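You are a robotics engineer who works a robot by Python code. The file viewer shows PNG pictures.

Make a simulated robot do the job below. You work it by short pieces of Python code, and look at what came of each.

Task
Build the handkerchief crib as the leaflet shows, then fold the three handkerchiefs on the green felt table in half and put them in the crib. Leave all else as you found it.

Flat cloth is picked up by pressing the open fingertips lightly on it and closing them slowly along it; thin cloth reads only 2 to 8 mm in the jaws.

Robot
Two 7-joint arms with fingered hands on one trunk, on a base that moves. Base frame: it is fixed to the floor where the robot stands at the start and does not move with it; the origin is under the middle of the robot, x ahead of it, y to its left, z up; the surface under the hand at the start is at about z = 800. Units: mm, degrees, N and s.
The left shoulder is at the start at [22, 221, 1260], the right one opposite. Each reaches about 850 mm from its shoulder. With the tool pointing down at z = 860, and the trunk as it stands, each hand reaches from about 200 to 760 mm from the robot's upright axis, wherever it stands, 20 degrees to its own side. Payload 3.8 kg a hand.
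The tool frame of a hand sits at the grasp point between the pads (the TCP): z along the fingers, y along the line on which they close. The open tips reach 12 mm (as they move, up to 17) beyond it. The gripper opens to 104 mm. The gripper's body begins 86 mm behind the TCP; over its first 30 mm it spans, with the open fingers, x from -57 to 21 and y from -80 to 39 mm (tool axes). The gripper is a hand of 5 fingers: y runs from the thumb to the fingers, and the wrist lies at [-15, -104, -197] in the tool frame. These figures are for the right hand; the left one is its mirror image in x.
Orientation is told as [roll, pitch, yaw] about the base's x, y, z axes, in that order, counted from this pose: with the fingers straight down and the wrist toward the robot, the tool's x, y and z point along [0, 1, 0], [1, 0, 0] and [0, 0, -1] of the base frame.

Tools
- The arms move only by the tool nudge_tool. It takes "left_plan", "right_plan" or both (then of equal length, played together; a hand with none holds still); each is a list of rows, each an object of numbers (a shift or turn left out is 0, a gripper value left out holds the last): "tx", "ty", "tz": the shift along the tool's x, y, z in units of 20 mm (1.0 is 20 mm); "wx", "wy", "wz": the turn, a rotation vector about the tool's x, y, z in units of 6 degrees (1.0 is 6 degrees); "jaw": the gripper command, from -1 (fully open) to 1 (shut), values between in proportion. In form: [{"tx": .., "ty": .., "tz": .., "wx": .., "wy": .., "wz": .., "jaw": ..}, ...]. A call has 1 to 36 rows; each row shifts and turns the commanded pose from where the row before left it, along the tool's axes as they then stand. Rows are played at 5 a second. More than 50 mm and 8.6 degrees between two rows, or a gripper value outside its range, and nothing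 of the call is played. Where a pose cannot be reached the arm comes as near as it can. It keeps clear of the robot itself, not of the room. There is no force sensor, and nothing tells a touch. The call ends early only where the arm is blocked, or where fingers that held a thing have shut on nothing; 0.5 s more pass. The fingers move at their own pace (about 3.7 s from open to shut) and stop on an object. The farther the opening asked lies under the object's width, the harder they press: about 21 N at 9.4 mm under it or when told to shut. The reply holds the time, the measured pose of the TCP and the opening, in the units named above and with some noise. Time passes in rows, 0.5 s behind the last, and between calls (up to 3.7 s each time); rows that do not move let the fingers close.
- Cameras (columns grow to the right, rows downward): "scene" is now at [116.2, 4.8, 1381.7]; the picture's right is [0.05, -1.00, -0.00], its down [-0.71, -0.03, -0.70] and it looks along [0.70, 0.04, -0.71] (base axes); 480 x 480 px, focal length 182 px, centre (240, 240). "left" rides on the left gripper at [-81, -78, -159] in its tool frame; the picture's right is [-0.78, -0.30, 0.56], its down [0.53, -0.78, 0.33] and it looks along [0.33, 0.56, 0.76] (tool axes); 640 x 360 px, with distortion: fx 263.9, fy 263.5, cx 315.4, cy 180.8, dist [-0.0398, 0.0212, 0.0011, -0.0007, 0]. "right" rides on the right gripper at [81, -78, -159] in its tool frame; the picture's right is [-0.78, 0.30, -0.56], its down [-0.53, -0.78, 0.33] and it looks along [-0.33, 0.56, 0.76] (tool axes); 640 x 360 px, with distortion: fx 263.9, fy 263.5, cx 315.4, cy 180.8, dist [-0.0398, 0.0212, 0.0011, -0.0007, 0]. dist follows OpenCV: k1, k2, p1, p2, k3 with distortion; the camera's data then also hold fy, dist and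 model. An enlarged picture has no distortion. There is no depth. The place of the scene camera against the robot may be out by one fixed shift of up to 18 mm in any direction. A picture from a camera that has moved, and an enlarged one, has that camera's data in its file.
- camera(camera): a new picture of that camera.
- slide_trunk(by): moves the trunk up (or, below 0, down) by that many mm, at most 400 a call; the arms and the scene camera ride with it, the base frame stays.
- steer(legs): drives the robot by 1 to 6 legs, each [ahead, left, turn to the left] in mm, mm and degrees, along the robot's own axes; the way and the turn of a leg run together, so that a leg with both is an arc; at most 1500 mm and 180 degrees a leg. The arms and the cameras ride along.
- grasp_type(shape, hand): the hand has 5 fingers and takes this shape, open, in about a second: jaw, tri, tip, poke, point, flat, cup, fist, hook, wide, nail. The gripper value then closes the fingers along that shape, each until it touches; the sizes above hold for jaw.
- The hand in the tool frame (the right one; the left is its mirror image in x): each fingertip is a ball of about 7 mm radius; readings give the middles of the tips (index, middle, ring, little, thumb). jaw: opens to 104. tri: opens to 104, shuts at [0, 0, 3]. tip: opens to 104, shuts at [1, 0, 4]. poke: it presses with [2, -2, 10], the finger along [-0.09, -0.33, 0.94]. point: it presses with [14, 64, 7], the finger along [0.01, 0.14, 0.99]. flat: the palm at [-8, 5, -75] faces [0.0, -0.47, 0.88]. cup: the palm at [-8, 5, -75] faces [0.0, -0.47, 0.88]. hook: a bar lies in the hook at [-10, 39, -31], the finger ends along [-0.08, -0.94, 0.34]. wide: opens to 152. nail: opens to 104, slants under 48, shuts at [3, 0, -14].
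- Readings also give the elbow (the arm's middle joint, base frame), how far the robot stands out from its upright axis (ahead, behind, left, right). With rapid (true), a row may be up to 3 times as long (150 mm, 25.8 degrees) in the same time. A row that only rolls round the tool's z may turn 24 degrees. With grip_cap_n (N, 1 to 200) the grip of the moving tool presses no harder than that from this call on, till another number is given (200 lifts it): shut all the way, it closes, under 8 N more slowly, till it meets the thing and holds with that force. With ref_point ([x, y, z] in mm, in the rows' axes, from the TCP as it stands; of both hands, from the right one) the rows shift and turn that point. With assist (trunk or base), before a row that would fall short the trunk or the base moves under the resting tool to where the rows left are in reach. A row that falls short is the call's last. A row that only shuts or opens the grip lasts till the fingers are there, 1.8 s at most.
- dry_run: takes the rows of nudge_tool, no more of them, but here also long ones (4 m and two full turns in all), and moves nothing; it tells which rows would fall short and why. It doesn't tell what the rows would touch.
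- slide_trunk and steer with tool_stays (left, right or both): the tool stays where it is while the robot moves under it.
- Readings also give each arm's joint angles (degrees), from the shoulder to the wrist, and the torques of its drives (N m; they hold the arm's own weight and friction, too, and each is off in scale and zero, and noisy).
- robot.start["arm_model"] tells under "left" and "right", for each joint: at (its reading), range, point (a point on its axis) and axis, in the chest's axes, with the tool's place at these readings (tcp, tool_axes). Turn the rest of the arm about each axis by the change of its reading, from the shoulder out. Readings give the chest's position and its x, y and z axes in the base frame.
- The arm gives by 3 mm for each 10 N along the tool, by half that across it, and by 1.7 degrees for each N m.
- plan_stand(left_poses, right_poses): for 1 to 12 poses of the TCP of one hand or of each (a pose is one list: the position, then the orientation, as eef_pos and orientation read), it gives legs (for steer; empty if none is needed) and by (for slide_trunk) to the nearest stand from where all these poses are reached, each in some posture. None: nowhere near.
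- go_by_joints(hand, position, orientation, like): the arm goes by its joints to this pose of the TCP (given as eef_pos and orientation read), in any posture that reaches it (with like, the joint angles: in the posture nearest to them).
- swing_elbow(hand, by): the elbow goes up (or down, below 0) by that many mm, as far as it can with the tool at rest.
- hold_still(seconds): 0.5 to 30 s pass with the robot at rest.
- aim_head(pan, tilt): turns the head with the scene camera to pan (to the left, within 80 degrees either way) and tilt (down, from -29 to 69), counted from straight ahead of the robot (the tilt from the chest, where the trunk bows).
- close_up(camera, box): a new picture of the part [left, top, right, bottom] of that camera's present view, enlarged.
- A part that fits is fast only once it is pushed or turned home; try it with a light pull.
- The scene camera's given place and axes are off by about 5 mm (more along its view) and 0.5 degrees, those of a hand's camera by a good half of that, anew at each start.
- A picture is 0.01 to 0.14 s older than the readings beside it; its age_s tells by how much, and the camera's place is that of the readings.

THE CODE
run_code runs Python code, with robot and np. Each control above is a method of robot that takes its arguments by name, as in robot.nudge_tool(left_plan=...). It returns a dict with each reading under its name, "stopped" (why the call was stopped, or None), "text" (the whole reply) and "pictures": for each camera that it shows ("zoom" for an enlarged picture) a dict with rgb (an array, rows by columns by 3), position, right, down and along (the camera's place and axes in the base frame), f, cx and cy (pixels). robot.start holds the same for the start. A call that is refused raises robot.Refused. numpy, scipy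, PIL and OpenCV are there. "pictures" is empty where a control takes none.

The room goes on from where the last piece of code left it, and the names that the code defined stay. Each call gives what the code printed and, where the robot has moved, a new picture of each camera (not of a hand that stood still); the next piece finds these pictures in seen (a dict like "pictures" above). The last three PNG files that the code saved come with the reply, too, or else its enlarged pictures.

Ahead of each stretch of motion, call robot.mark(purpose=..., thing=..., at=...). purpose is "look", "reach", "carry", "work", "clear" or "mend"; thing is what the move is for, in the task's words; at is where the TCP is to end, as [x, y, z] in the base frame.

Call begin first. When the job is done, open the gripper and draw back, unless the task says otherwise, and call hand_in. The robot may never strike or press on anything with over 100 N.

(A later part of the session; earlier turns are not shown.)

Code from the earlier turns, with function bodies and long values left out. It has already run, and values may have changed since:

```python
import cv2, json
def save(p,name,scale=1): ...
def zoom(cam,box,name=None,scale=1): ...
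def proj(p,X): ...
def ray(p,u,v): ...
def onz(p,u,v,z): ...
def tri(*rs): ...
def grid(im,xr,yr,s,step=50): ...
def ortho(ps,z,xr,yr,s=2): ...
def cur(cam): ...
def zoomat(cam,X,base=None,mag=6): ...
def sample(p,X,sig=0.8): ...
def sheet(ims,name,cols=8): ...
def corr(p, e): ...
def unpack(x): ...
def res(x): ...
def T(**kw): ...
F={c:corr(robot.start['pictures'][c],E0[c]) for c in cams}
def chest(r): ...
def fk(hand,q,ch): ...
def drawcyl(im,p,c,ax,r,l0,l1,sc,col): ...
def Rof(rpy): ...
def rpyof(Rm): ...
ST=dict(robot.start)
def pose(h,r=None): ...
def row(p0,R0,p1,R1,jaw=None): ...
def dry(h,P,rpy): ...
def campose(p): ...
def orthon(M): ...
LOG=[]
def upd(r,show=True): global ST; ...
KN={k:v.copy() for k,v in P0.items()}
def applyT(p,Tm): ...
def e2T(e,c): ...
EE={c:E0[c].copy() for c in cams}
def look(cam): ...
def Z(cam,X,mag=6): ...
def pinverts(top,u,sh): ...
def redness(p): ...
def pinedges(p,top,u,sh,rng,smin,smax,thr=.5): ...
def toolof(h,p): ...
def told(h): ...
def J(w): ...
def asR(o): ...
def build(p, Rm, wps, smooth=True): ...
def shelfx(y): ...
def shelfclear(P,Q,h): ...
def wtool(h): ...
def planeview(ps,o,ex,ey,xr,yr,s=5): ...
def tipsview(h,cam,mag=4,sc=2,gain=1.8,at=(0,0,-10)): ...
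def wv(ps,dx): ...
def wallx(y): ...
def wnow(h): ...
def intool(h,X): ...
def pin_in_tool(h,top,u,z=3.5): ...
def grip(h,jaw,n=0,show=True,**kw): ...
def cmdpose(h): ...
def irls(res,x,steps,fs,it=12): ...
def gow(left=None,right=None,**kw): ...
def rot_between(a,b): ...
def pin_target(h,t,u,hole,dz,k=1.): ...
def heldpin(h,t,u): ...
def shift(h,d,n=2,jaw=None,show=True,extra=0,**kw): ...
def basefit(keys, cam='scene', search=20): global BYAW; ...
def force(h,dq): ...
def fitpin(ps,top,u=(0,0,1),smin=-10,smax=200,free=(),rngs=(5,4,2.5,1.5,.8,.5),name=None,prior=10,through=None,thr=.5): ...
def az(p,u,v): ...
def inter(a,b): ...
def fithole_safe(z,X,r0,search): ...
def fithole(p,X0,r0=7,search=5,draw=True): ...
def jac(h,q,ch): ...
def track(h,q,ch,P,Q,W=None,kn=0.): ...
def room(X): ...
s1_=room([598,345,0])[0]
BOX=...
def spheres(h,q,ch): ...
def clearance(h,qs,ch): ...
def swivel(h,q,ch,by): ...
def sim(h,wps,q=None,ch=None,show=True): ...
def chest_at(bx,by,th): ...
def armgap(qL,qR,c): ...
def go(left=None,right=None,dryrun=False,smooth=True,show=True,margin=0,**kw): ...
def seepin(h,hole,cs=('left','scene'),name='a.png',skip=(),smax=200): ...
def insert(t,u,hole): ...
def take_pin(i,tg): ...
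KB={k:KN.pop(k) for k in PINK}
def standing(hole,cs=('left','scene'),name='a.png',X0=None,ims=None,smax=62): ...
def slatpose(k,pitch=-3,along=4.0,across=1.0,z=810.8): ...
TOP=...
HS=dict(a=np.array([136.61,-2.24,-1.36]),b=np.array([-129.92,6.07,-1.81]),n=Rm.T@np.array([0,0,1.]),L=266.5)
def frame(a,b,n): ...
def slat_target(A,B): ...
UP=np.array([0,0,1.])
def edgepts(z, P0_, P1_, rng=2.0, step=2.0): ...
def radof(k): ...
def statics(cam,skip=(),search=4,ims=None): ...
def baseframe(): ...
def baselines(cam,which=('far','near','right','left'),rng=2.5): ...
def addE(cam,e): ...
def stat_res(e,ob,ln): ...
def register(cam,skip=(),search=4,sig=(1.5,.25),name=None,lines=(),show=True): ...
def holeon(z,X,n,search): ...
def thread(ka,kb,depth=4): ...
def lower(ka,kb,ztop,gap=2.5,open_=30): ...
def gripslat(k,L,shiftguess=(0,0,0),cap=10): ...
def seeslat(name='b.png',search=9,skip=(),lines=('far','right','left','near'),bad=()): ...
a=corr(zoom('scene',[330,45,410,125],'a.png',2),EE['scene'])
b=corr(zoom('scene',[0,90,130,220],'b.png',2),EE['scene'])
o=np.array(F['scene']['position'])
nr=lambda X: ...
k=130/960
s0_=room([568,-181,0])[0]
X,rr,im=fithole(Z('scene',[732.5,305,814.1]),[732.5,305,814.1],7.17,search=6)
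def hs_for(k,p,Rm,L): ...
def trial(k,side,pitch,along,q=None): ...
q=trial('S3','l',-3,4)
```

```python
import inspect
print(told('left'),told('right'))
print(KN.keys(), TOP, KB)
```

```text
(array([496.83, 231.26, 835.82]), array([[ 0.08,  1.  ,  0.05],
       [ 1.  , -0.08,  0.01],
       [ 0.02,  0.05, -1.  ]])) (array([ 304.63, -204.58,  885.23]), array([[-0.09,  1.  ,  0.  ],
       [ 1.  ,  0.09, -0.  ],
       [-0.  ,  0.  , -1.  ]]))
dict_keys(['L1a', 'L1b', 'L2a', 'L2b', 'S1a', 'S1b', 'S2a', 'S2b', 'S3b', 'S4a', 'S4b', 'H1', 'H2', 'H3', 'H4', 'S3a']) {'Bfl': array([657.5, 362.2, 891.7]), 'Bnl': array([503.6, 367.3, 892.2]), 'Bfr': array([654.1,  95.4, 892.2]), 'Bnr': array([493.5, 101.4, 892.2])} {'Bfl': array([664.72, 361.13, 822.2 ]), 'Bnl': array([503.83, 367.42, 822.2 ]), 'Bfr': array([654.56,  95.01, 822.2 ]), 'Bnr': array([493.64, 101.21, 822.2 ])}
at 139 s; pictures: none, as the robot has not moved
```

```python
print(BOX)
s=look('scene'); l=look('left')
save(s['rgb'],'a.png',2); save(l['rgb'],'b.png',2)
```

```text
{'cupboard': ([np.float64(353.4838078288714), -2000, 0], [2000, np.float64(-283.00388266382765), 2000]), 'table': ([np.float64(229.7873300060053), np.float64(-265.3352275305923), 770], [900, np.float64(428.69133571157994), 802.3]), 'shelf': ([np.float64(580.092427259647), np.float64(-137.39641857054053), 1130], [900, np.float64(389.36381228195734), 1500]), 'leftwall': ([-500, np.float64(595.6895194404112), 0], [2000, 2000, 2000]), 'valve1': ([np.float64(445.1087095973046), np.float64(575.3376390742818), 1015], [np.float64(495.1087095973046), 900, 1085]), 'valve2': ([np.float64(628.2641857813363), np.float64(580.2439150347818), 1015], [np.float64(678.2641857813363), 900, 1085])}
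at 139 s; pictures: a.png, b.png
```

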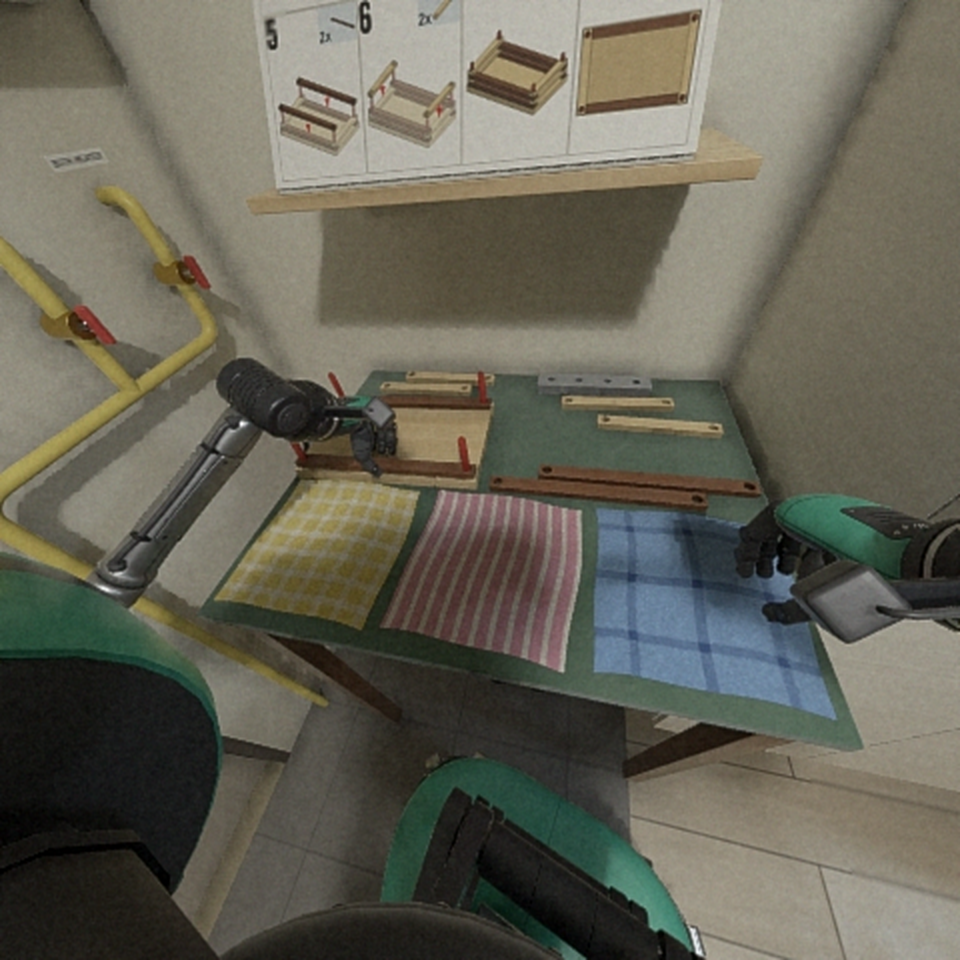

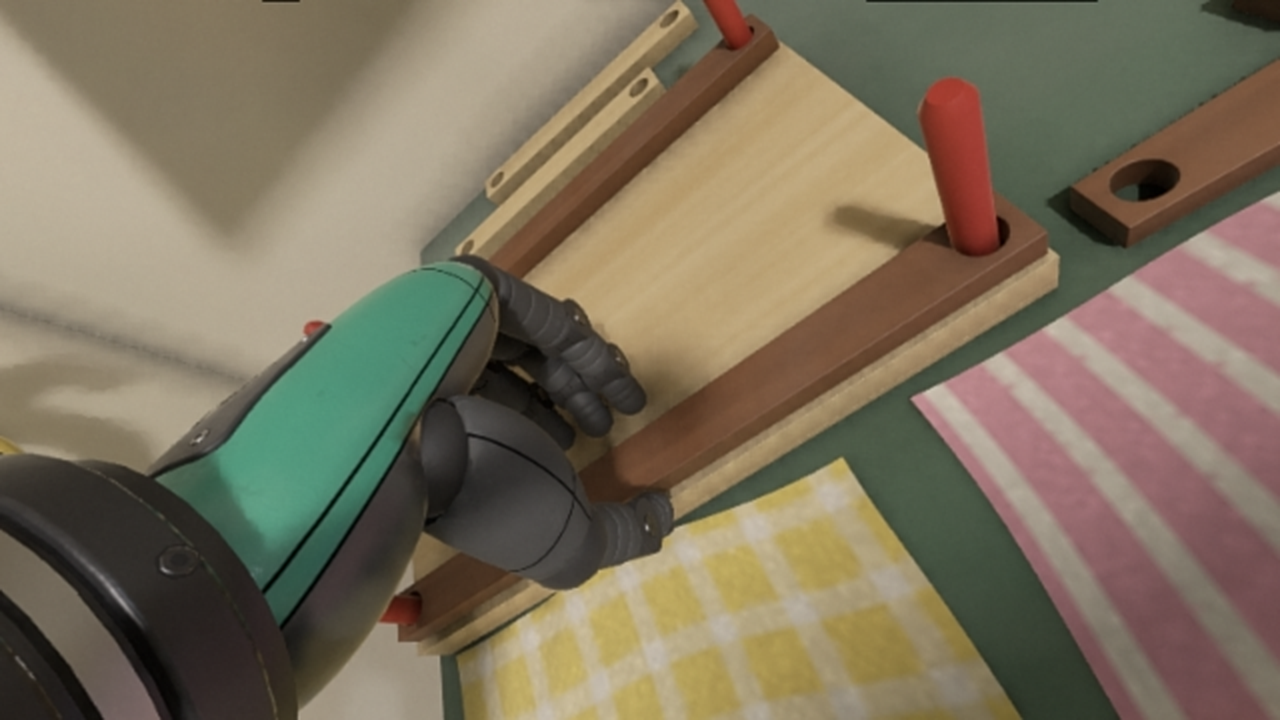

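```python
print(ST['left_fingertips'],ST['left_gripper_width'])
register('scene',skip=('S3a','S3b'))
ims=[]
for k in('S3a','S3b','S4a','S4b'):
    z=Z('scene',KN[k]); Xf,r,im=fithole(z,KN[k],7.17,search=5); print(k,Xf,Xf-KN[k],r); ims.append(im)
sheet(ims,'a.png')
p,Rm=slatpose('S3',-3,4,4.0,812.5); print(p,rpyof(Rm))
p0,R0=wnow('left'); print(p0,rpyof(R0))
W=[(p0+[4,0,30],None,2),(np.r_[560,p[1],875],Rm,2),(np.r_[680,p[1],872],Rm,4),(p+UP*36,Rm,2)]
q,c=sim('left',W)
q,c=sim('left',[(p,Rm)],q)
hs_for('S3',p,Rm,161.05)
a,Ra=slat_target(TOP['Bfl']+UP*24,TOP['Bnl']+UP*24); print(a,rpyof(Ra))
q,c=sim('left',[(p+UP*50,None),(np.r_[610,225,880],None),(np.r_[575,260,920],Rof([0,-3,-35])),(a,Ra)],q)
print(robot.start['arm_model']['left'])
```

```text
[[-5.7, 23.0, 3.9], [11.0, 22.2, 3.8], [27.8, 23.6, 0.0], [43.0, 24.0, -12.0], [0.8, -24.4, 3.0]] 28.9
scene E [10.52  2.85 -3.52  0.13 -0.39 -0.35] ['L1a', 'L1b', 'L2a', 'L2b', 'S1a', 'S1b', 'S2a', 'S2b', 'S4a', 'S4b', 'H1', 'H2', 'H3', 'H4'] max 0.15 []
S3a [737.14 304.82 814.1 ] [-0.1   0.02  0.  ] 7.0630629585466576
S3b [726.69 144.28 814.1 ] [0.07 0.08 0.  ] 7.119278946315265
S4a [777.57 262.57 814.1 ] [0.04 0.06 0.  ] 7.122019059154978
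S4b [761.03 102.29 814.1 ] [-0.05 -0.09  0.  ] 7.037116868866791
[727.52 220.78 812.5 ] [ 0.   -3.   -3.79]
[497.86 229.97 836.84] [ 0.83 -2.97 -4.55]
left end [728. 221. 848.] elbow [305. 320. 955.] q [ 53.  43. -15.  72.  35. -70.  14.] {'cupboard': (441, 'cam', 5), 'table': (69, 'hand', 0), 'shelf': (40, 'wrist', 9), 'leftwall': (109, 'elbow', 3), 'valve1': (197, 'fore', 8), 'valve2': (247, 'wrist', 11)}
left end [728. 221. 813.] elbow [299. 318. 944.] q [ 50.  42. -15.  70.  34. -65.  14.] {'cupboard': (453, 'cam', 3), 'table': (45, 'hand', 3), 'shelf': (56, 'wrist', 0), 'leftwall': (191, 'elbow', 0), 'valve1': (207, 'fore', 0), 'valve2': (247, 'wrist', 0)}
[576.68 369.03 914.36] [ -0.19  -3.   -91.89]
left end [577. 369. 914.] elbow [ 290.  391. 1029.] q [  61.   61.  -10.   49.   88. -113.  -90.] {'cupboard': (448, 'cam', 7), 'table': (45, 'hand', 0), 'shelf': (38, 'wrist', 4), 'leftwall': (26, 'wrist', 22), 'valve1': (32, 'fore', 22), 'valve2': (52, 'wrist', 22)}
{'at': [37.69, 39.05, -31.51, 124.15, 32.25, -97.81, 44.28], 'range': [[-66.0, 170.0], [-23.0, 147.0], [-147.0, 147.0], [2.0, 144.0], [-164.0, 164.0], [-115.0, 115.0], [-172.0, 172.0]], 'point': [[39.8, 152.1, 0.2], [39.8, 221.1, 0.2], [81.4, 276.3, -53.6], [204.4, 393.1, -171.4], [278.6, 329.4, -123.3], [380.8, 175.6, 1.8], [415.7, 175.1, -40.7]], 'axis': [[0.0, -1.0, 0.0], [0.7912, 0.0, 0.6116], [-0.4749, -0.6301, 0.6144], [-0.0849, -0.6621, -0.7446], [-0.4582, 0.6896, -0.5609], [-0.5439, -0.7166, -0.4366], [-0.6342, 0.0103, 0.7731]], 'slides': [False, False, False, False, False, False, False], 'tcp': [493.2, 158.3, -190.8], 'tool_axes': [[0.0058, 0.9999, -0.0086], [0.9991, -0.0054, 0.0413], [0.0412, -0.0089, -0.9991]]}
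at 139 s; pictures: a.png
```

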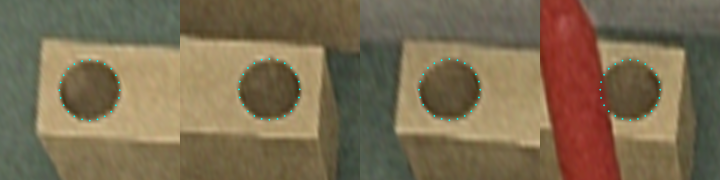

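```python
p,Rm=slatpose('S3',-3,4,3.0,812.5)
robot.mark(purpose='reach',thing='short slat',at=list(p))
p0,R0=wnow('left')
r=gow(left=[(p0+[1,0,28],None,2),(np.r_[560,p[1],874],Rm,2),(np.r_[685,p[1],868],Rm,4),(p+UP*27,Rm,2)])
register('left',search=5,lines=('far','right'),name='b.png')
pw,Rw=wtool('left'); print(pw,rpyof(Rw),pw-p)
save(np.clip(Z('left',pw-UP*15,3)['rgb']*1.5,0,255).astype(np.uint8),'a.png',2)
```

```text
left rows 11 {'shelf': (45, 'wrist', 8)}
t 141.1 stopped None
left [727.8, 221.7, 838.4] [-0.1, -2.5, -3.8] w 28.9 q [52.6, 42.2, -14.2, 70.8, 34.4, -69.1, 13.3] elb [304.9, 318.0, 951.9]
right [304.6, -204.2, 885.3] [-0.3, -0.2, 5.1] w 23.4 q [45.2, 42.0, -39.6, 140.1, 39.6, -94.3, 39.6] elb [9.2, -441.0, 920.9]
left E [-1.5   0.03  2.66  0.03 -0.3   0.32] ['S3b', 'S4b'] max 0.05 [('far', -0.24), ('far', 0.05)]
[726.4  222.46 841.47] [-0.05 -2.81 -3.53] [-2.12  1.75 28.97]
at 141 s; pictures: scene, left, b.png, a.png
```

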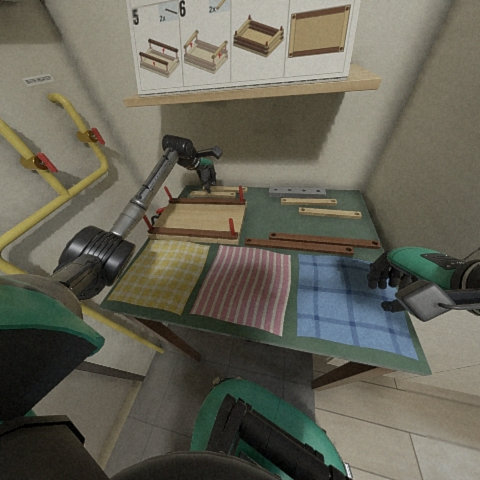

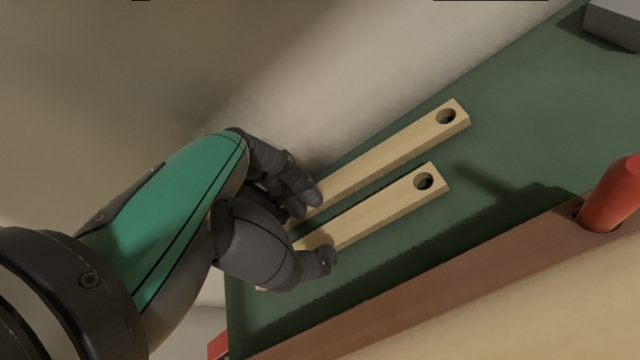

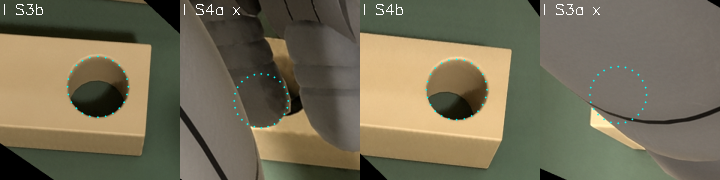

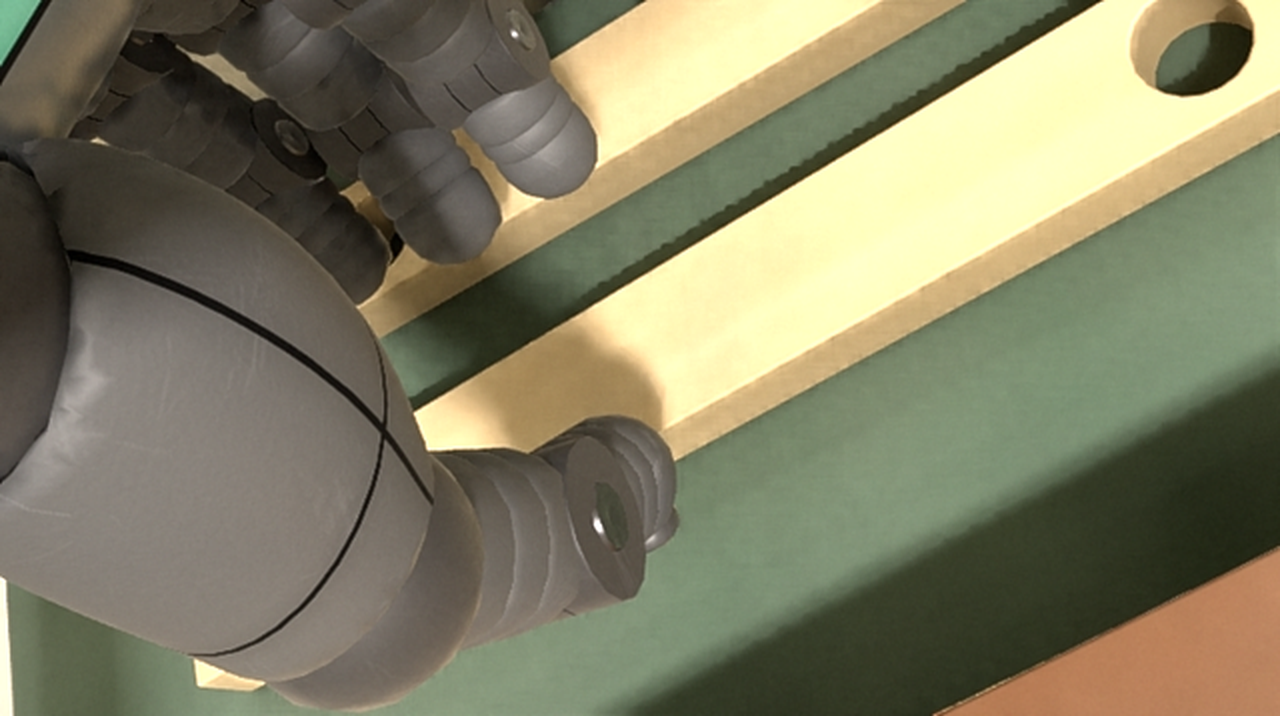

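```python
r=gow(left=[(p,Rm,3)])
print('yield',told('left')[0]-cmdpose('left')[0])
register('left',search=4); print(wtool('left')[0],rpyof(wtool('left')[1]))
```

```text
left rows 4 {'table': (42, 'hand', 3)}
t 142.4 stopped None
left [729.6, 220.1, 810.6] [0.0, -2.9, -3.8] w 28.9 q [50.8, 40.9, -14.5, 68.7, 33.3, -65.2, 13.2] elb [301.1, 314.1, 944.1]
right [304.2, -204.2, 885.5] [-0.2, -0.2, 5.1] w 23.4 q [45.2, 42.0, -39.6, 140.1, 39.6, -94.3, 39.6] elb [9.2, -441.0, 920.9]
yield [0.01 0.4  1.  ]
left E [-1.48 -0.05  2.42 -0.   -0.31  0.43] ['S3b', 'S4b'] max 0.01 []
[728.47 220.72 813.74] [-0.01 -3.19 -3.4 ]
at 142 s; pictures: scene, left, 1753_zoom.png, 1754_zoom.png, 1755_zoom.png
```

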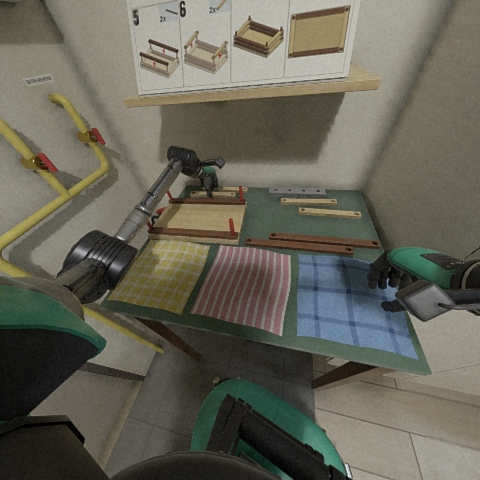

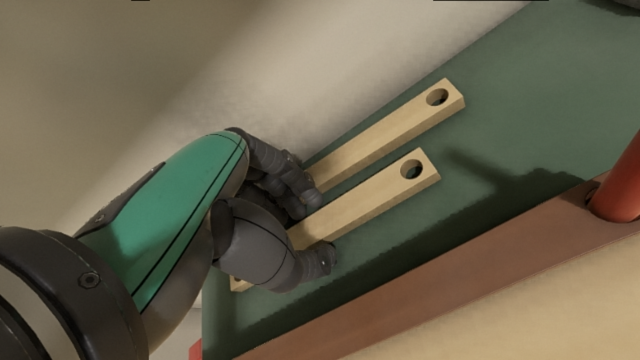

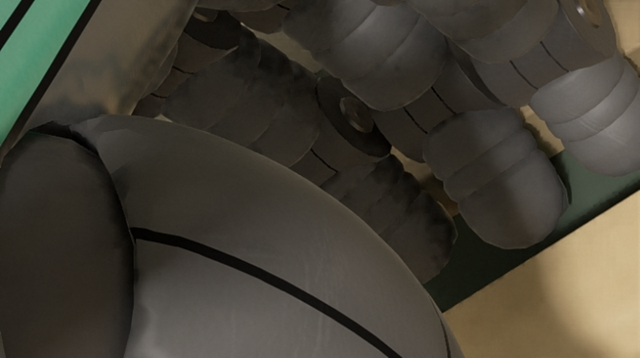

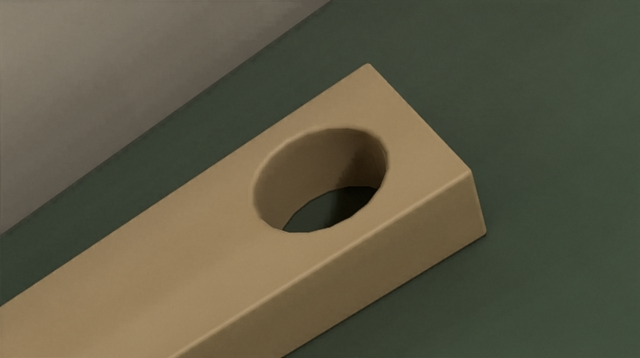

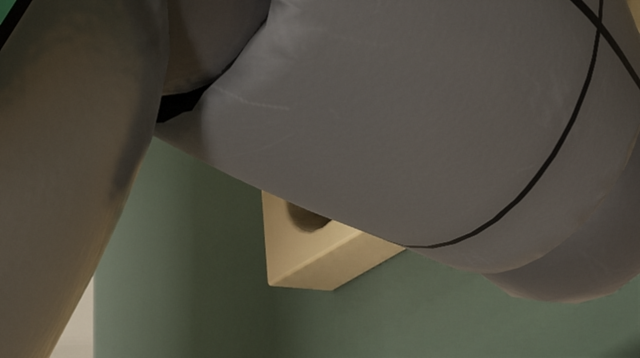

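```python
r=grip('left',1,show=False,grip_cap_n=10); print(ST['left_gripper_width'],ST['left_fingertips'])
print('yield',told('left')[0]-cmdpose('left')[0])
A_,B_=KN.pop('S3a'),KN.pop('S3b')
register('scene'); register('left',search=4,lines=('far',)); p,Rm=wtool('left'); print(p,rpyof(Rm)); ims=[]; H={}
for c in('scene','left'):
  for k,X in(('a',A_),('b',B_)):
    z=Z(c,X)
    Xf,rr,im=fithole(z,X,7.17,search=6); print(c,k,Xf,Xf-X,round(rr,2),intool('left',Xf)); ims.append(im); H[c,k]=Xf
sheet(ims,'b.png')
```

```text
15.6 [[-6.3, 15.2, 5.0], [11.0, 14.7, 3.3], [27.0, 13.8, 0.4], [42.8, 11.6, -11.5], [-1.6, -17.2, 3.0]]
yield [-0.36 -0.53  0.03]
scene E [10.49  2.75 -3.42  0.13 -0.39 -0.35] ['L1a', 'L1b', 'L2a', 'L2b', 'S1a', 'S1b', 'S2a', 'S2b', 'S4b', 'H1', 'H2', 'H3', 'H4'] max 0.14 []
left E [-2.17  0.7   3.38  0.09 -0.36  0.17] ['S4b'] max 0.01 [('far', -0.08), ('far', 0.04), ('far', 0.01)]
[728.4  220.89 813.57] [ 0.05 -3.04 -3.71]
scene a [731.19 304.72 814.1 ] [-6.05 -0.08  0.  ] 7.11 [83.83 -2.6  -0.59]
scene b [731.13 143.61 814.1 ] [ 4.52 -0.59  0.  ] 7.06 [-76.95   7.75  -0.19]
left a [731.58 306.64 814.1 ] [-5.66  1.85  0.  ] 7.15 [85.78 -2.34 -0.57]
left b [731.02 143.97 814.1 ] [ 4.41 -0.23  0.  ] 7.21 [-76.59   7.62  -0.2 ]
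at 144 s; pictures: scene, left, b.png
```

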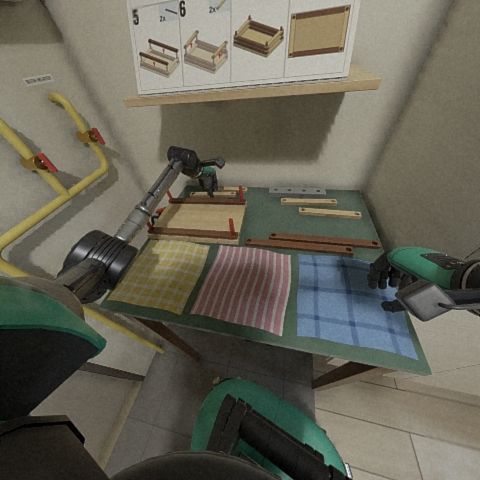

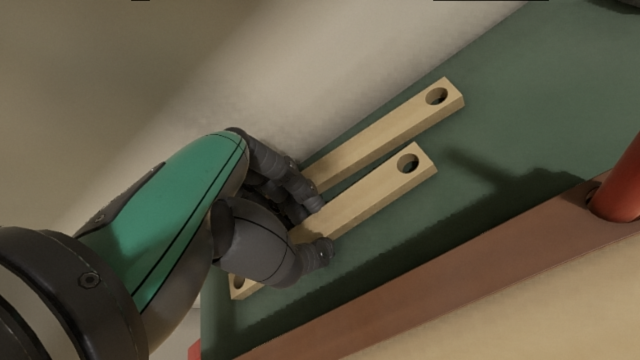

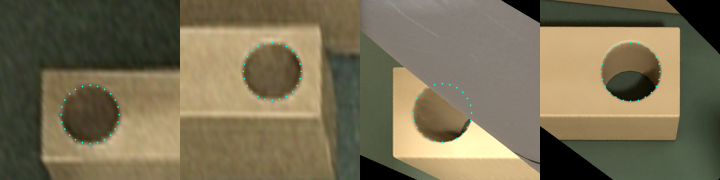

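```python
HS.update(a=intool('left',H['scene','a']),b=intool('left',H['scene','b']),n=Rm.T@UP,L=161.05)
save(np.clip(Z('left',p,4)['rgb']*1.5,0,255).astype(np.uint8),'a.png',2)
save(np.clip(Z('scene',p,6)['rgb'][120:360,120:360]*1.5,0,255).astype(np.uint8),'b.png',4)
print([ (l['time'],l['left_gripper_width'],l['left_fingertips']) for l in LOG[-22:] if l['left_gripper_width']<22][:6])
a,Ra=slat_target(TOP['Bfl']+UP*24,TOP['Bnl']+UP*24); print(a,rpyof(Ra))
W=[(p+UP*50+[-8,0,0],None),(np.r_[610,225,885],None),(np.r_[575,260,922],Rof([0,-3,-35])),(a,Ra)]
q,c=sim('left',W)
q,c=sim('left',[(a-UP*70,Ra)],q)
gow(left=W,dryrun=True)
```

```text
[(103.7, 2.3, [[-5.9, 6.0, 4.4], [11.2, 8.0, 4.0], [27.7, 0.1, 1.3], [42.2, 2.0, -12.1], [0.7, -12.0, 2.9]]), (105.3, 2.3, [[-5.9, 6.0, 4.4], [11.2, 8.0, 4.0], [27.7, 0.1, 1.3], [42.2, 2.0, -12.1], [0.7, -12.0, 2.9]]), (112.4, 16.8, [[-6.1, 14.9, 4.0], [11.5, 15.2, 3.7], [27.6, 14.2, 1.4], [42.7, 12.3, -12.7], [-0.2, -16.3, 3.5]]), (116.6, 16.8, [[-6.1, 14.9, 4.0], [11.5, 15.2, 3.7], [28.3, 14.7, 1.2], [42.7, 12.3, -12.7], [1.6, -17.7, 3.3]]), (117.4, 16.8, [[-6.1, 14.9, 4.0], [11.5, 15.2, 3.7], [28.3, 14.7, 1.2], [42.7, 12.3, -12.7], [1.6, -17.7, 3.3]]), (118.6, 16.4, [[-6.1, 14.9, 4.0], [11.5, 15.2, 3.7], [28.3, 14.7, 1.2], [42.7, 12.3, -12.7], [-0.2, -17.7, 3.7]])]
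[577.37 367.62 915.43] [ -0.13  -3.05 -95.58]
left end [579. 368. 915.] elbow [ 298.  383. 1034.] q [  65.   60.  -12.   46.   86. -115.  -94.] {'cupboard': (448, 'cam', 7), 'table': (42, 'hand', 0), 'shelf': (37, 'wrist', 4), 'leftwall': (28, 'wrist', 22), 'valve1': (38, 'fore', 22), 'valve2': (47, 'wrist', 22)}
left end [577. 368. 845.] elbow [ 291.  381. 1010.] q [  57.   58.  -11.   43.   86. -109. -100.] {'cupboard': (512, 'upper', 0), 'table': (78, 'hand', 4), 'shelf': (78, 'flange', 0), 'leftwall': (28, 'wrist', 0), 'valve1': (37, 'fore', 1), 'valve2': (46, 'wrist', 1)}
left rows 22 {'table': (55, 'hand', 0), 'shelf': (40, 'wrist', 3), 'leftwall': (28, 'wrist', 21), 'valve1': (39, 'fore', 21), 'valve2': (44, 'wrist', 21)}
every row is in reach
left fingertips at the last pose, as now bent (base frame): [[571.0, 352.0, 906.0], [588.0, 351.0, 907.0], [604.0, 350.0, 911.0], [620.0, 351.0, 923.0], [579.0, 384.0, 906.0]]
at 144 s; pictures: scene, a.png, b.png
```

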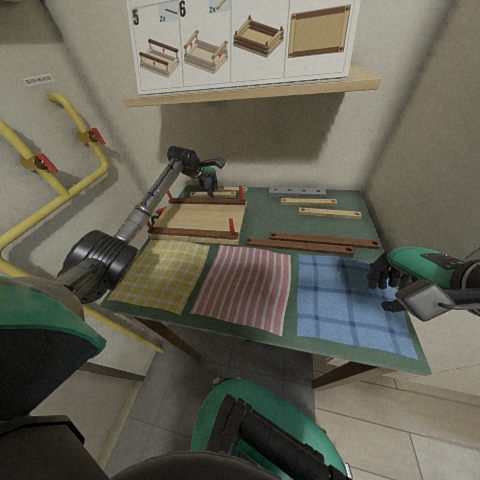

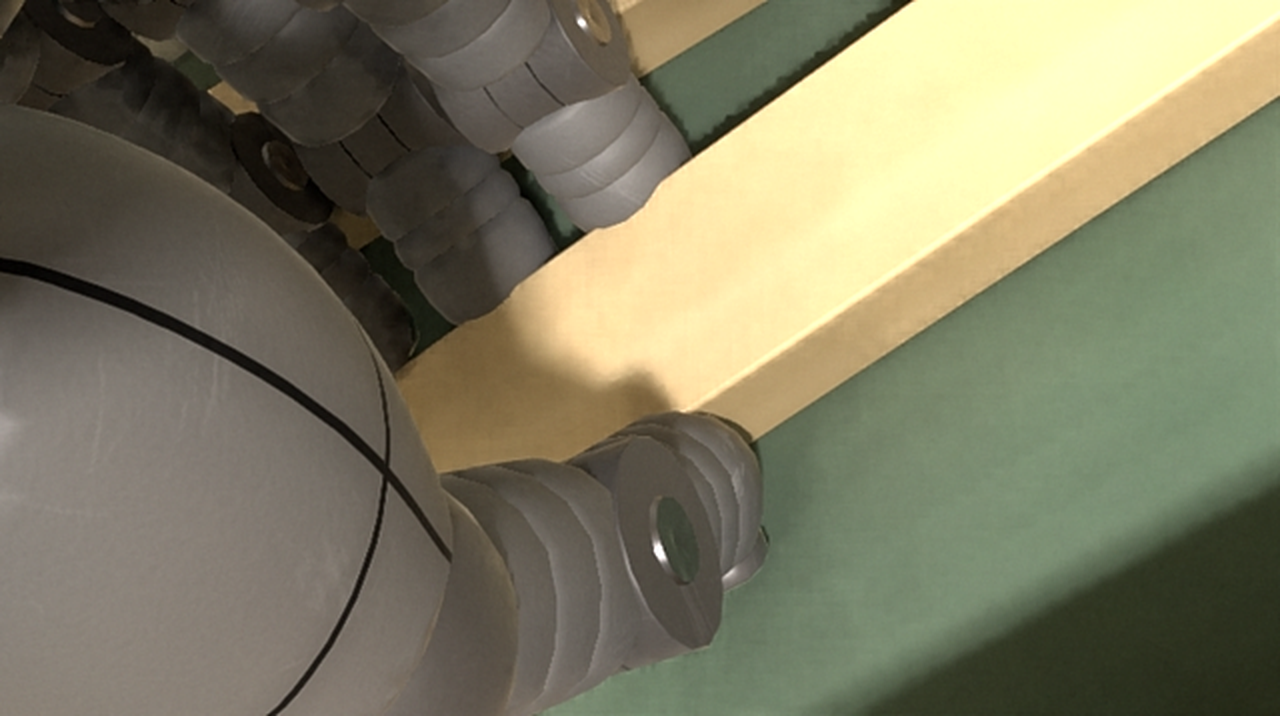

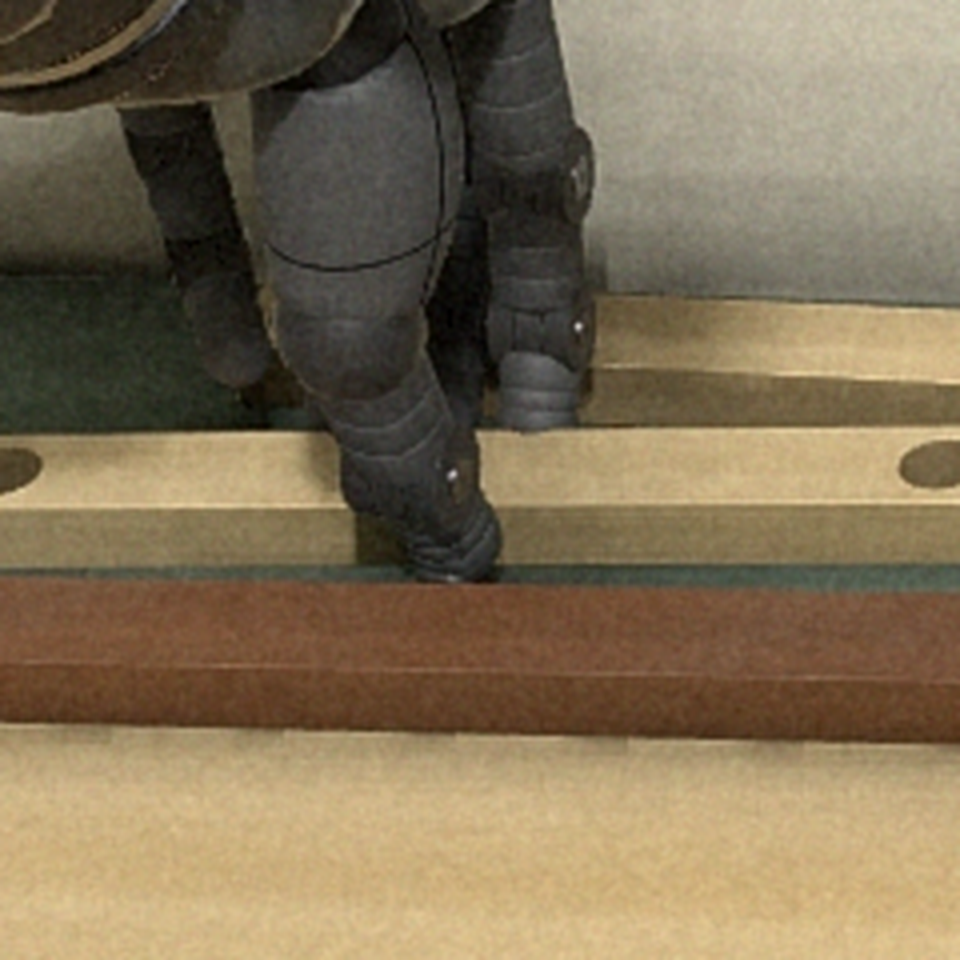

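```python
a,Ra=slat_target(TOP['Bfl']+UP*23+[1,0,0],TOP['Bnl']+UP*23+[-2,0,0])
robot.mark(purpose='carry',thing='short slat',at=list(a-UP*66))
W=[(p+UP*20,None,2),(p+UP*50+[-12,0,0],None,2),(np.r_[615,225,885],None,4),(np.r_[575,262,920],Rof([0,-3,-35]),5),(a,Ra,9)]
r=gow(left=W)
s=look('scene'); l=look('left'); save(l['rgb'],'a.png',2)
save(np.clip(Z('scene',a,3)['rgb']*1.4,0,255).astype(np.uint8),'b.png',2)
```

```text
left rows 23 {'table': (47, 'hand', 0), 'shelf': (41, 'wrist', 4), 'leftwall': (28, 'wrist', 22), 'valve1': (39, 'fore', 22), 'valve2': (44, 'wrist', 22)}
t 148.9 stopped None
left [577.9, 367.4, 909.7] [-0.1, -3.2, -95.8] w 16.8 q [64.8, 59.7, -11.4, 45.1, 85.5, -115.0, -94.6] elb [298.1, 382.0, 1032.0]
right [304.6, -204.0, 885.3] [-0.3, -0.2, 5.1] w 23.4 q [45.2, 42.0, -39.6, 140.1, 39.6, -94.3, 39.6] elb [9.2, -441.0, 920.9]
at 149 s; pictures: scene, left, a.png, b.png
```

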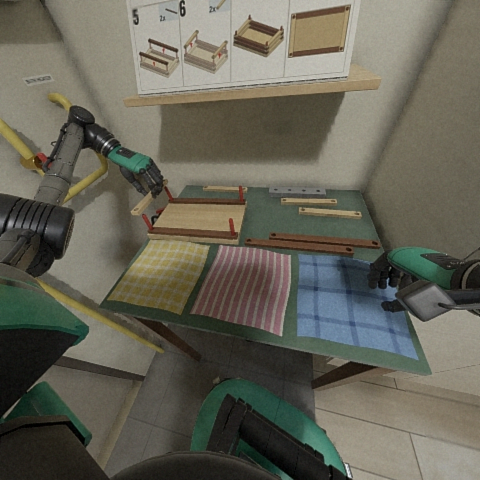

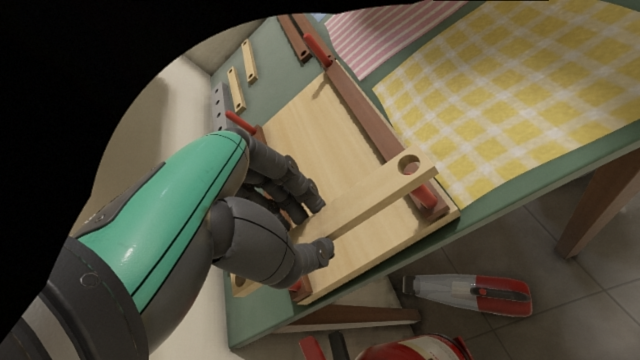

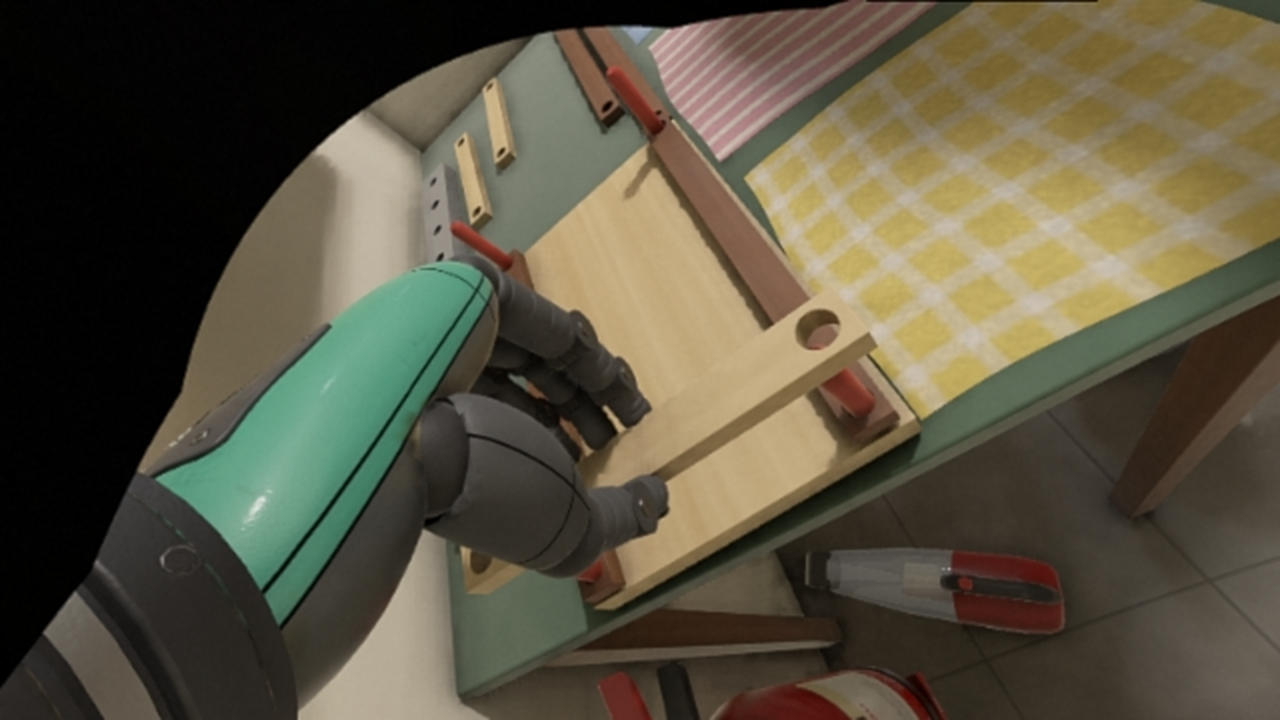

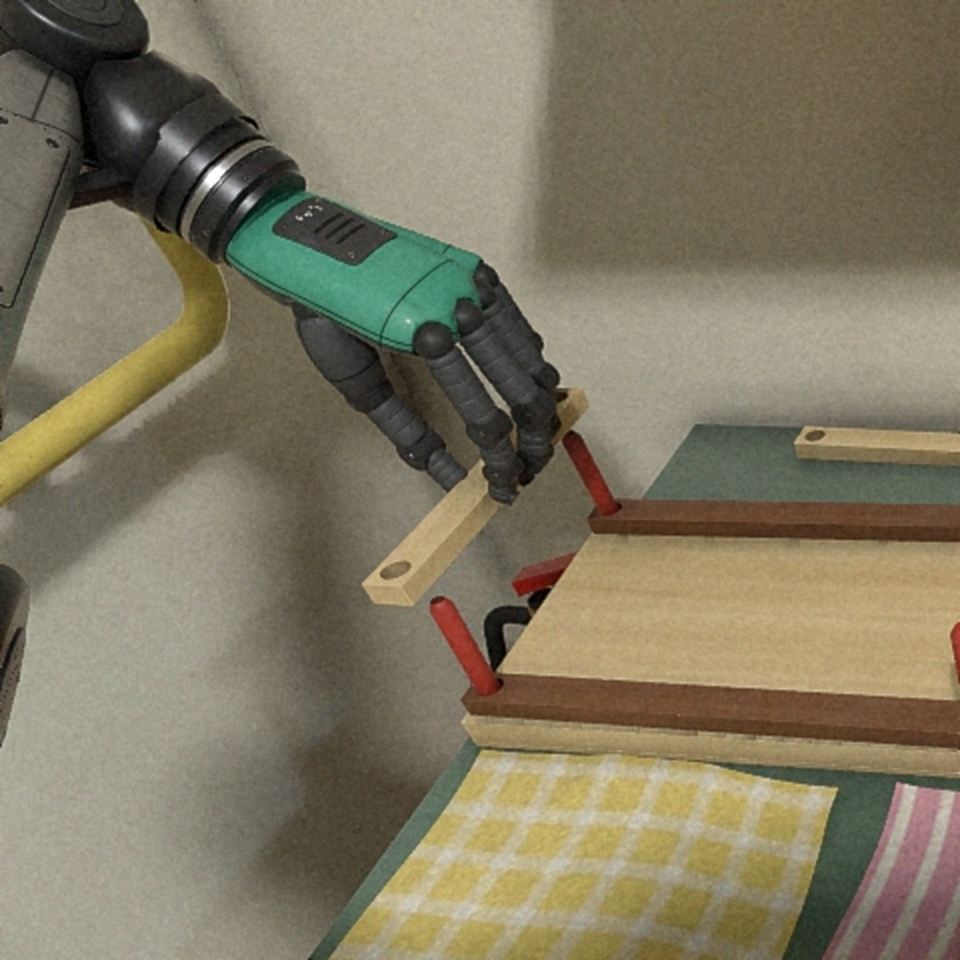

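```python
A,B=seeslat(lines=('left','right','near'))
ims=[]
for k in('Bfl','Bnl'):
    t,u=standing(k,cs=('scene',),name=None,X0=TOP[k],ims=ims,smax=52); print(k,t,t-TOP[k],u)
sheet(ims,'a.png')
print(wtool('left')[0],rpyof(wtool('left')[1]),EE['left'])
print('A-top',A-TOP['Bfl'],'B-top',B-TOP['Bnl'])
```

```text
left E [-1.11  2.75  1.26 -0.09 -0.13  0.4 ] ['L2a', 'S1a', 'S1b', 'S2a', 'S2b', 'H1', 'H2', 'H3', 'H4'] max 0.14 [('left', -0.13), ('left', -0.14), ('right', 0.1), ('near', -0.18), ('near', -0.15), ('near', 1.56)]
slat a [662.24 363.56 911.3 ] b [501.54 373.48 915.44] slip [0.46 1.44 0.47] [ 0.33 -3.28 -3.73] views [('left', 'a'), ('left', 'b'), ('scene', 'b')] res 0.06 e [ 0.19 -0.    0.02  0.    0.01 -0.01]
pin top [656.53 361.6  891.7 ] bot [666.32 361.56 807.47] lean [-6.61  0.03] {} n [109] med 0.066
Bfl [656.53 361.6  891.7 ] [-0.97 -0.6   0.  ] [-0.12  0.    0.99]
pin top [507.3  367.09 892.2 ] bot [503.88 366.78 807.47] lean [2.31 0.21] {} n [136] med 0.097
Bnl [507.3  367.09 892.2 ] [ 3.7  -0.21  0.  ] [0.04 0.   1.  ]
[578.22 370.41 911.26] [ -0.    -3.35 -95.45] [-0.91  2.75  1.28 -0.09 -0.12  0.38]
A-top [ 4.74  1.36 19.6 ] B-top [-2.06  6.18 23.24]
at 149 s; pictures: b.png, a.png
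```

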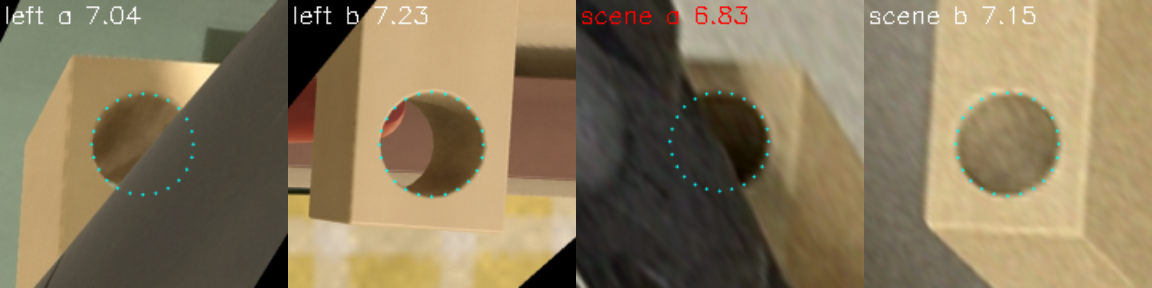

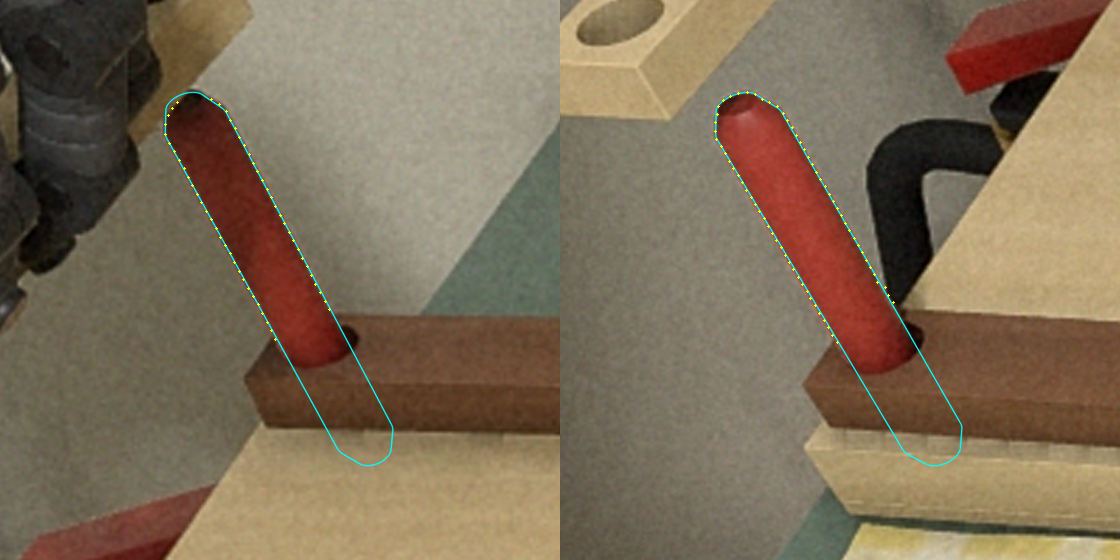

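```python
ims=[]
t,u=standing('Bnl',cs=('left','scene'),name=None,X0=np.array([507.3,367.1,892.2]),ims=ims,smax=52); print(t,u)
sheet(ims,'a.png')
TOP['Bfl']=np.array([656.7,361.7,891.7]); TOP['Bnl']=np.array([507.2,367.2,892.2])
def AB(A,dzb,yb):  # slat with hole a at A, hole b higher by dzb
    A=np.array(A,float); d=np.array([0,yb-A[1],dzb]); d[0]=-np.sqrt(HS['L']**2-d[1]**2-d[2]**2); return A,A+d
P1=slat_target(*AB(TOP['Bfl']+UP*14.5,8.5,367.5)); P2=slat_target(*AB(TOP['Bfl']+UP*6+[.5,0,0],8.5,367.5))
P3=slat_target(*AB(np.r_[668.0,361.3,TOP['Bfl'][2]+6],8.5,367.2)); P4=slat_target(*AB(np.r_[667.5,361.3,TOP['Bfl'][2]-2],6,367.2))
for P in(P1,P2,P3,P4): print(P[0],rpyof(P[1]))
W=[P1+(2,),P2+(2,),P3+(2,),P4+(2,)]
sim('left',W)
gow(left=W,dryrun=True,smooth=False)
```

```text
pin top [507.59 367.4  892.02] bot [503.24 366.53 807.34] lean [2.94 0.59] {} n [50, 137] med 0.042
[507.59 367.4  892.02] [0.05 0.01 1.  ]
[572.56 366.41 908.45] [ -1.57  -3.1  -93.91]
[573.06 366.41 899.95] [ -1.57  -3.1  -93.91]
[583.87 366.06 899.95] [ -1.57  -3.1  -93.95]
[583.34 366.06 890.64] [ -0.68  -3.07 -93.99]
left end [583. 366. 891.] elbow [ 300.  378. 1027.] q [  64.   59.  -12.   43.   85. -113.  -95.] {'cupboard': (512, 'upper', 0), 'table': (123, 'hand', 9), 'shelf': (82, 'flange', 1), 'leftwall': (28, 'wrist', 0), 'valve1': (37, 'fore', 4), 'valve2': (40, 'wrist', 7)}
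left rows 8 {'leftwall': (30, 'wrist', 0), 'valve1': (38, 'fore', 0), 'valve2': (41, 'wrist', 5)}
every row is in reach
left fingertips at the last pose, as now bent (base frame): [[576.0, 348.0, 886.0], [593.0, 347.0, 886.0], [609.0, 347.0, 889.0], [626.0, 348.0, 901.0], [585.0, 379.0, 885.0]]
at 149 s; pictures: scene, a.png
```

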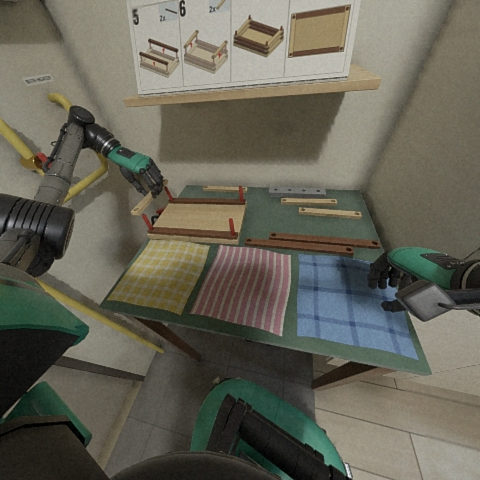

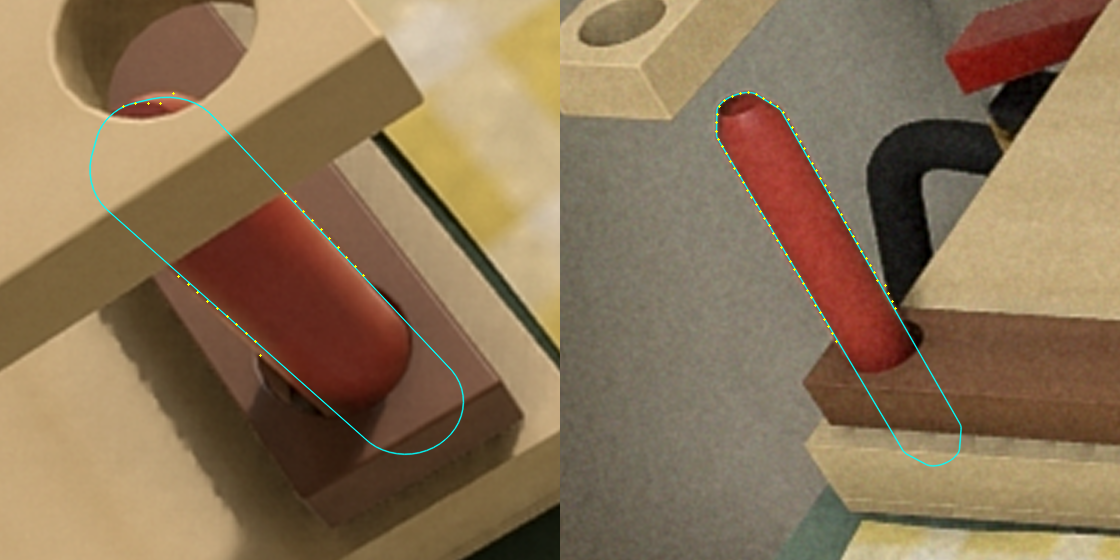

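```python
TOP['Bnl']=np.array([507.5,367.3,892.1])
P1=slat_target(*AB(TOP['Bfl']+UP*15,8.5,367.6))
robot.mark(purpose='work',thing='short slat onto the left pins',at=list(P1[0]-UP*62))
r=gow(left=[P1+(2,)],smooth=False)
print('yield',told('left')[0]-cmdpose('left')[0])
A,B=seeslat(lines=('left','right','near'))
print('A-top',A-TOP['Bfl'],'B-top',B-TOP['Bnl'])
def ends(ka,kb,name='a.png',cam='scene',dz=10):
    im=[cv2.resize(np.clip(Z(cam,TOP[k]-UP*dz)['rgb'][150:330,150:330]*1.4,0,255).astype(np.uint8),None,fx=3,fy=3,interpolation=cv2.INTER_CUBIC) for k in(ka,kb)]
    sheet(im,name)
ends('Bfl','Bnl')
```

```text
left rows 2 {'leftwall': (30, 'wrist', 0), 'valve1': (38, 'fore', 0), 'valve2': (48, 'wrist', 0)}
t 149.9 stopped None
left [572.7, 363.6, 906.8] [-1.9, -2.8, -94.3] w 16.8 q [63.0, 61.7, -15.1, 47.5, 90.4, -113.1, -91.3] elb [292.0, 389.0, 1033.0]
right [304.6, -204.0, 885.2] [-0.2, -0.2, 5.1] w 23.4 q [45.0, 42.1, -39.7, 140.0, 39.5, -94.1, 39.5] elb [8.0, -441.0, 922.1]
yield [ 0.22  0.85 -0.74]
left E [-1.17  3.06  1.65 -0.09 -0.16  0.4 ] ['L2a', 'S1a', 'S1b', 'S2a', 'S2b', 'H1', 'H2', 'H3', 'H4'] max 0.2 [('left', -0.08), ('left', -0.11), ('left', -0.09), ('right', 0.15), ('near', -0.18), ('near', -0.16), ('near', 1.71)]
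slat a [657.01 362.37 905.96] b [496.32 368.2  915.03] slip [-0.03 -0.13 -0.08] [-0.02 -0.02 -0.03] views [('left', 'a'), ('left', 'b'), ('scene', 'b')] res 0.05 e [ 0.13 -0.01  0.04  0.    0.01 -0.01]
A-top [ 0.31  0.67 14.26] B-top [-11.18   0.9   22.93]
at 150 s; pictures: scene, left, b.png, a.png
```

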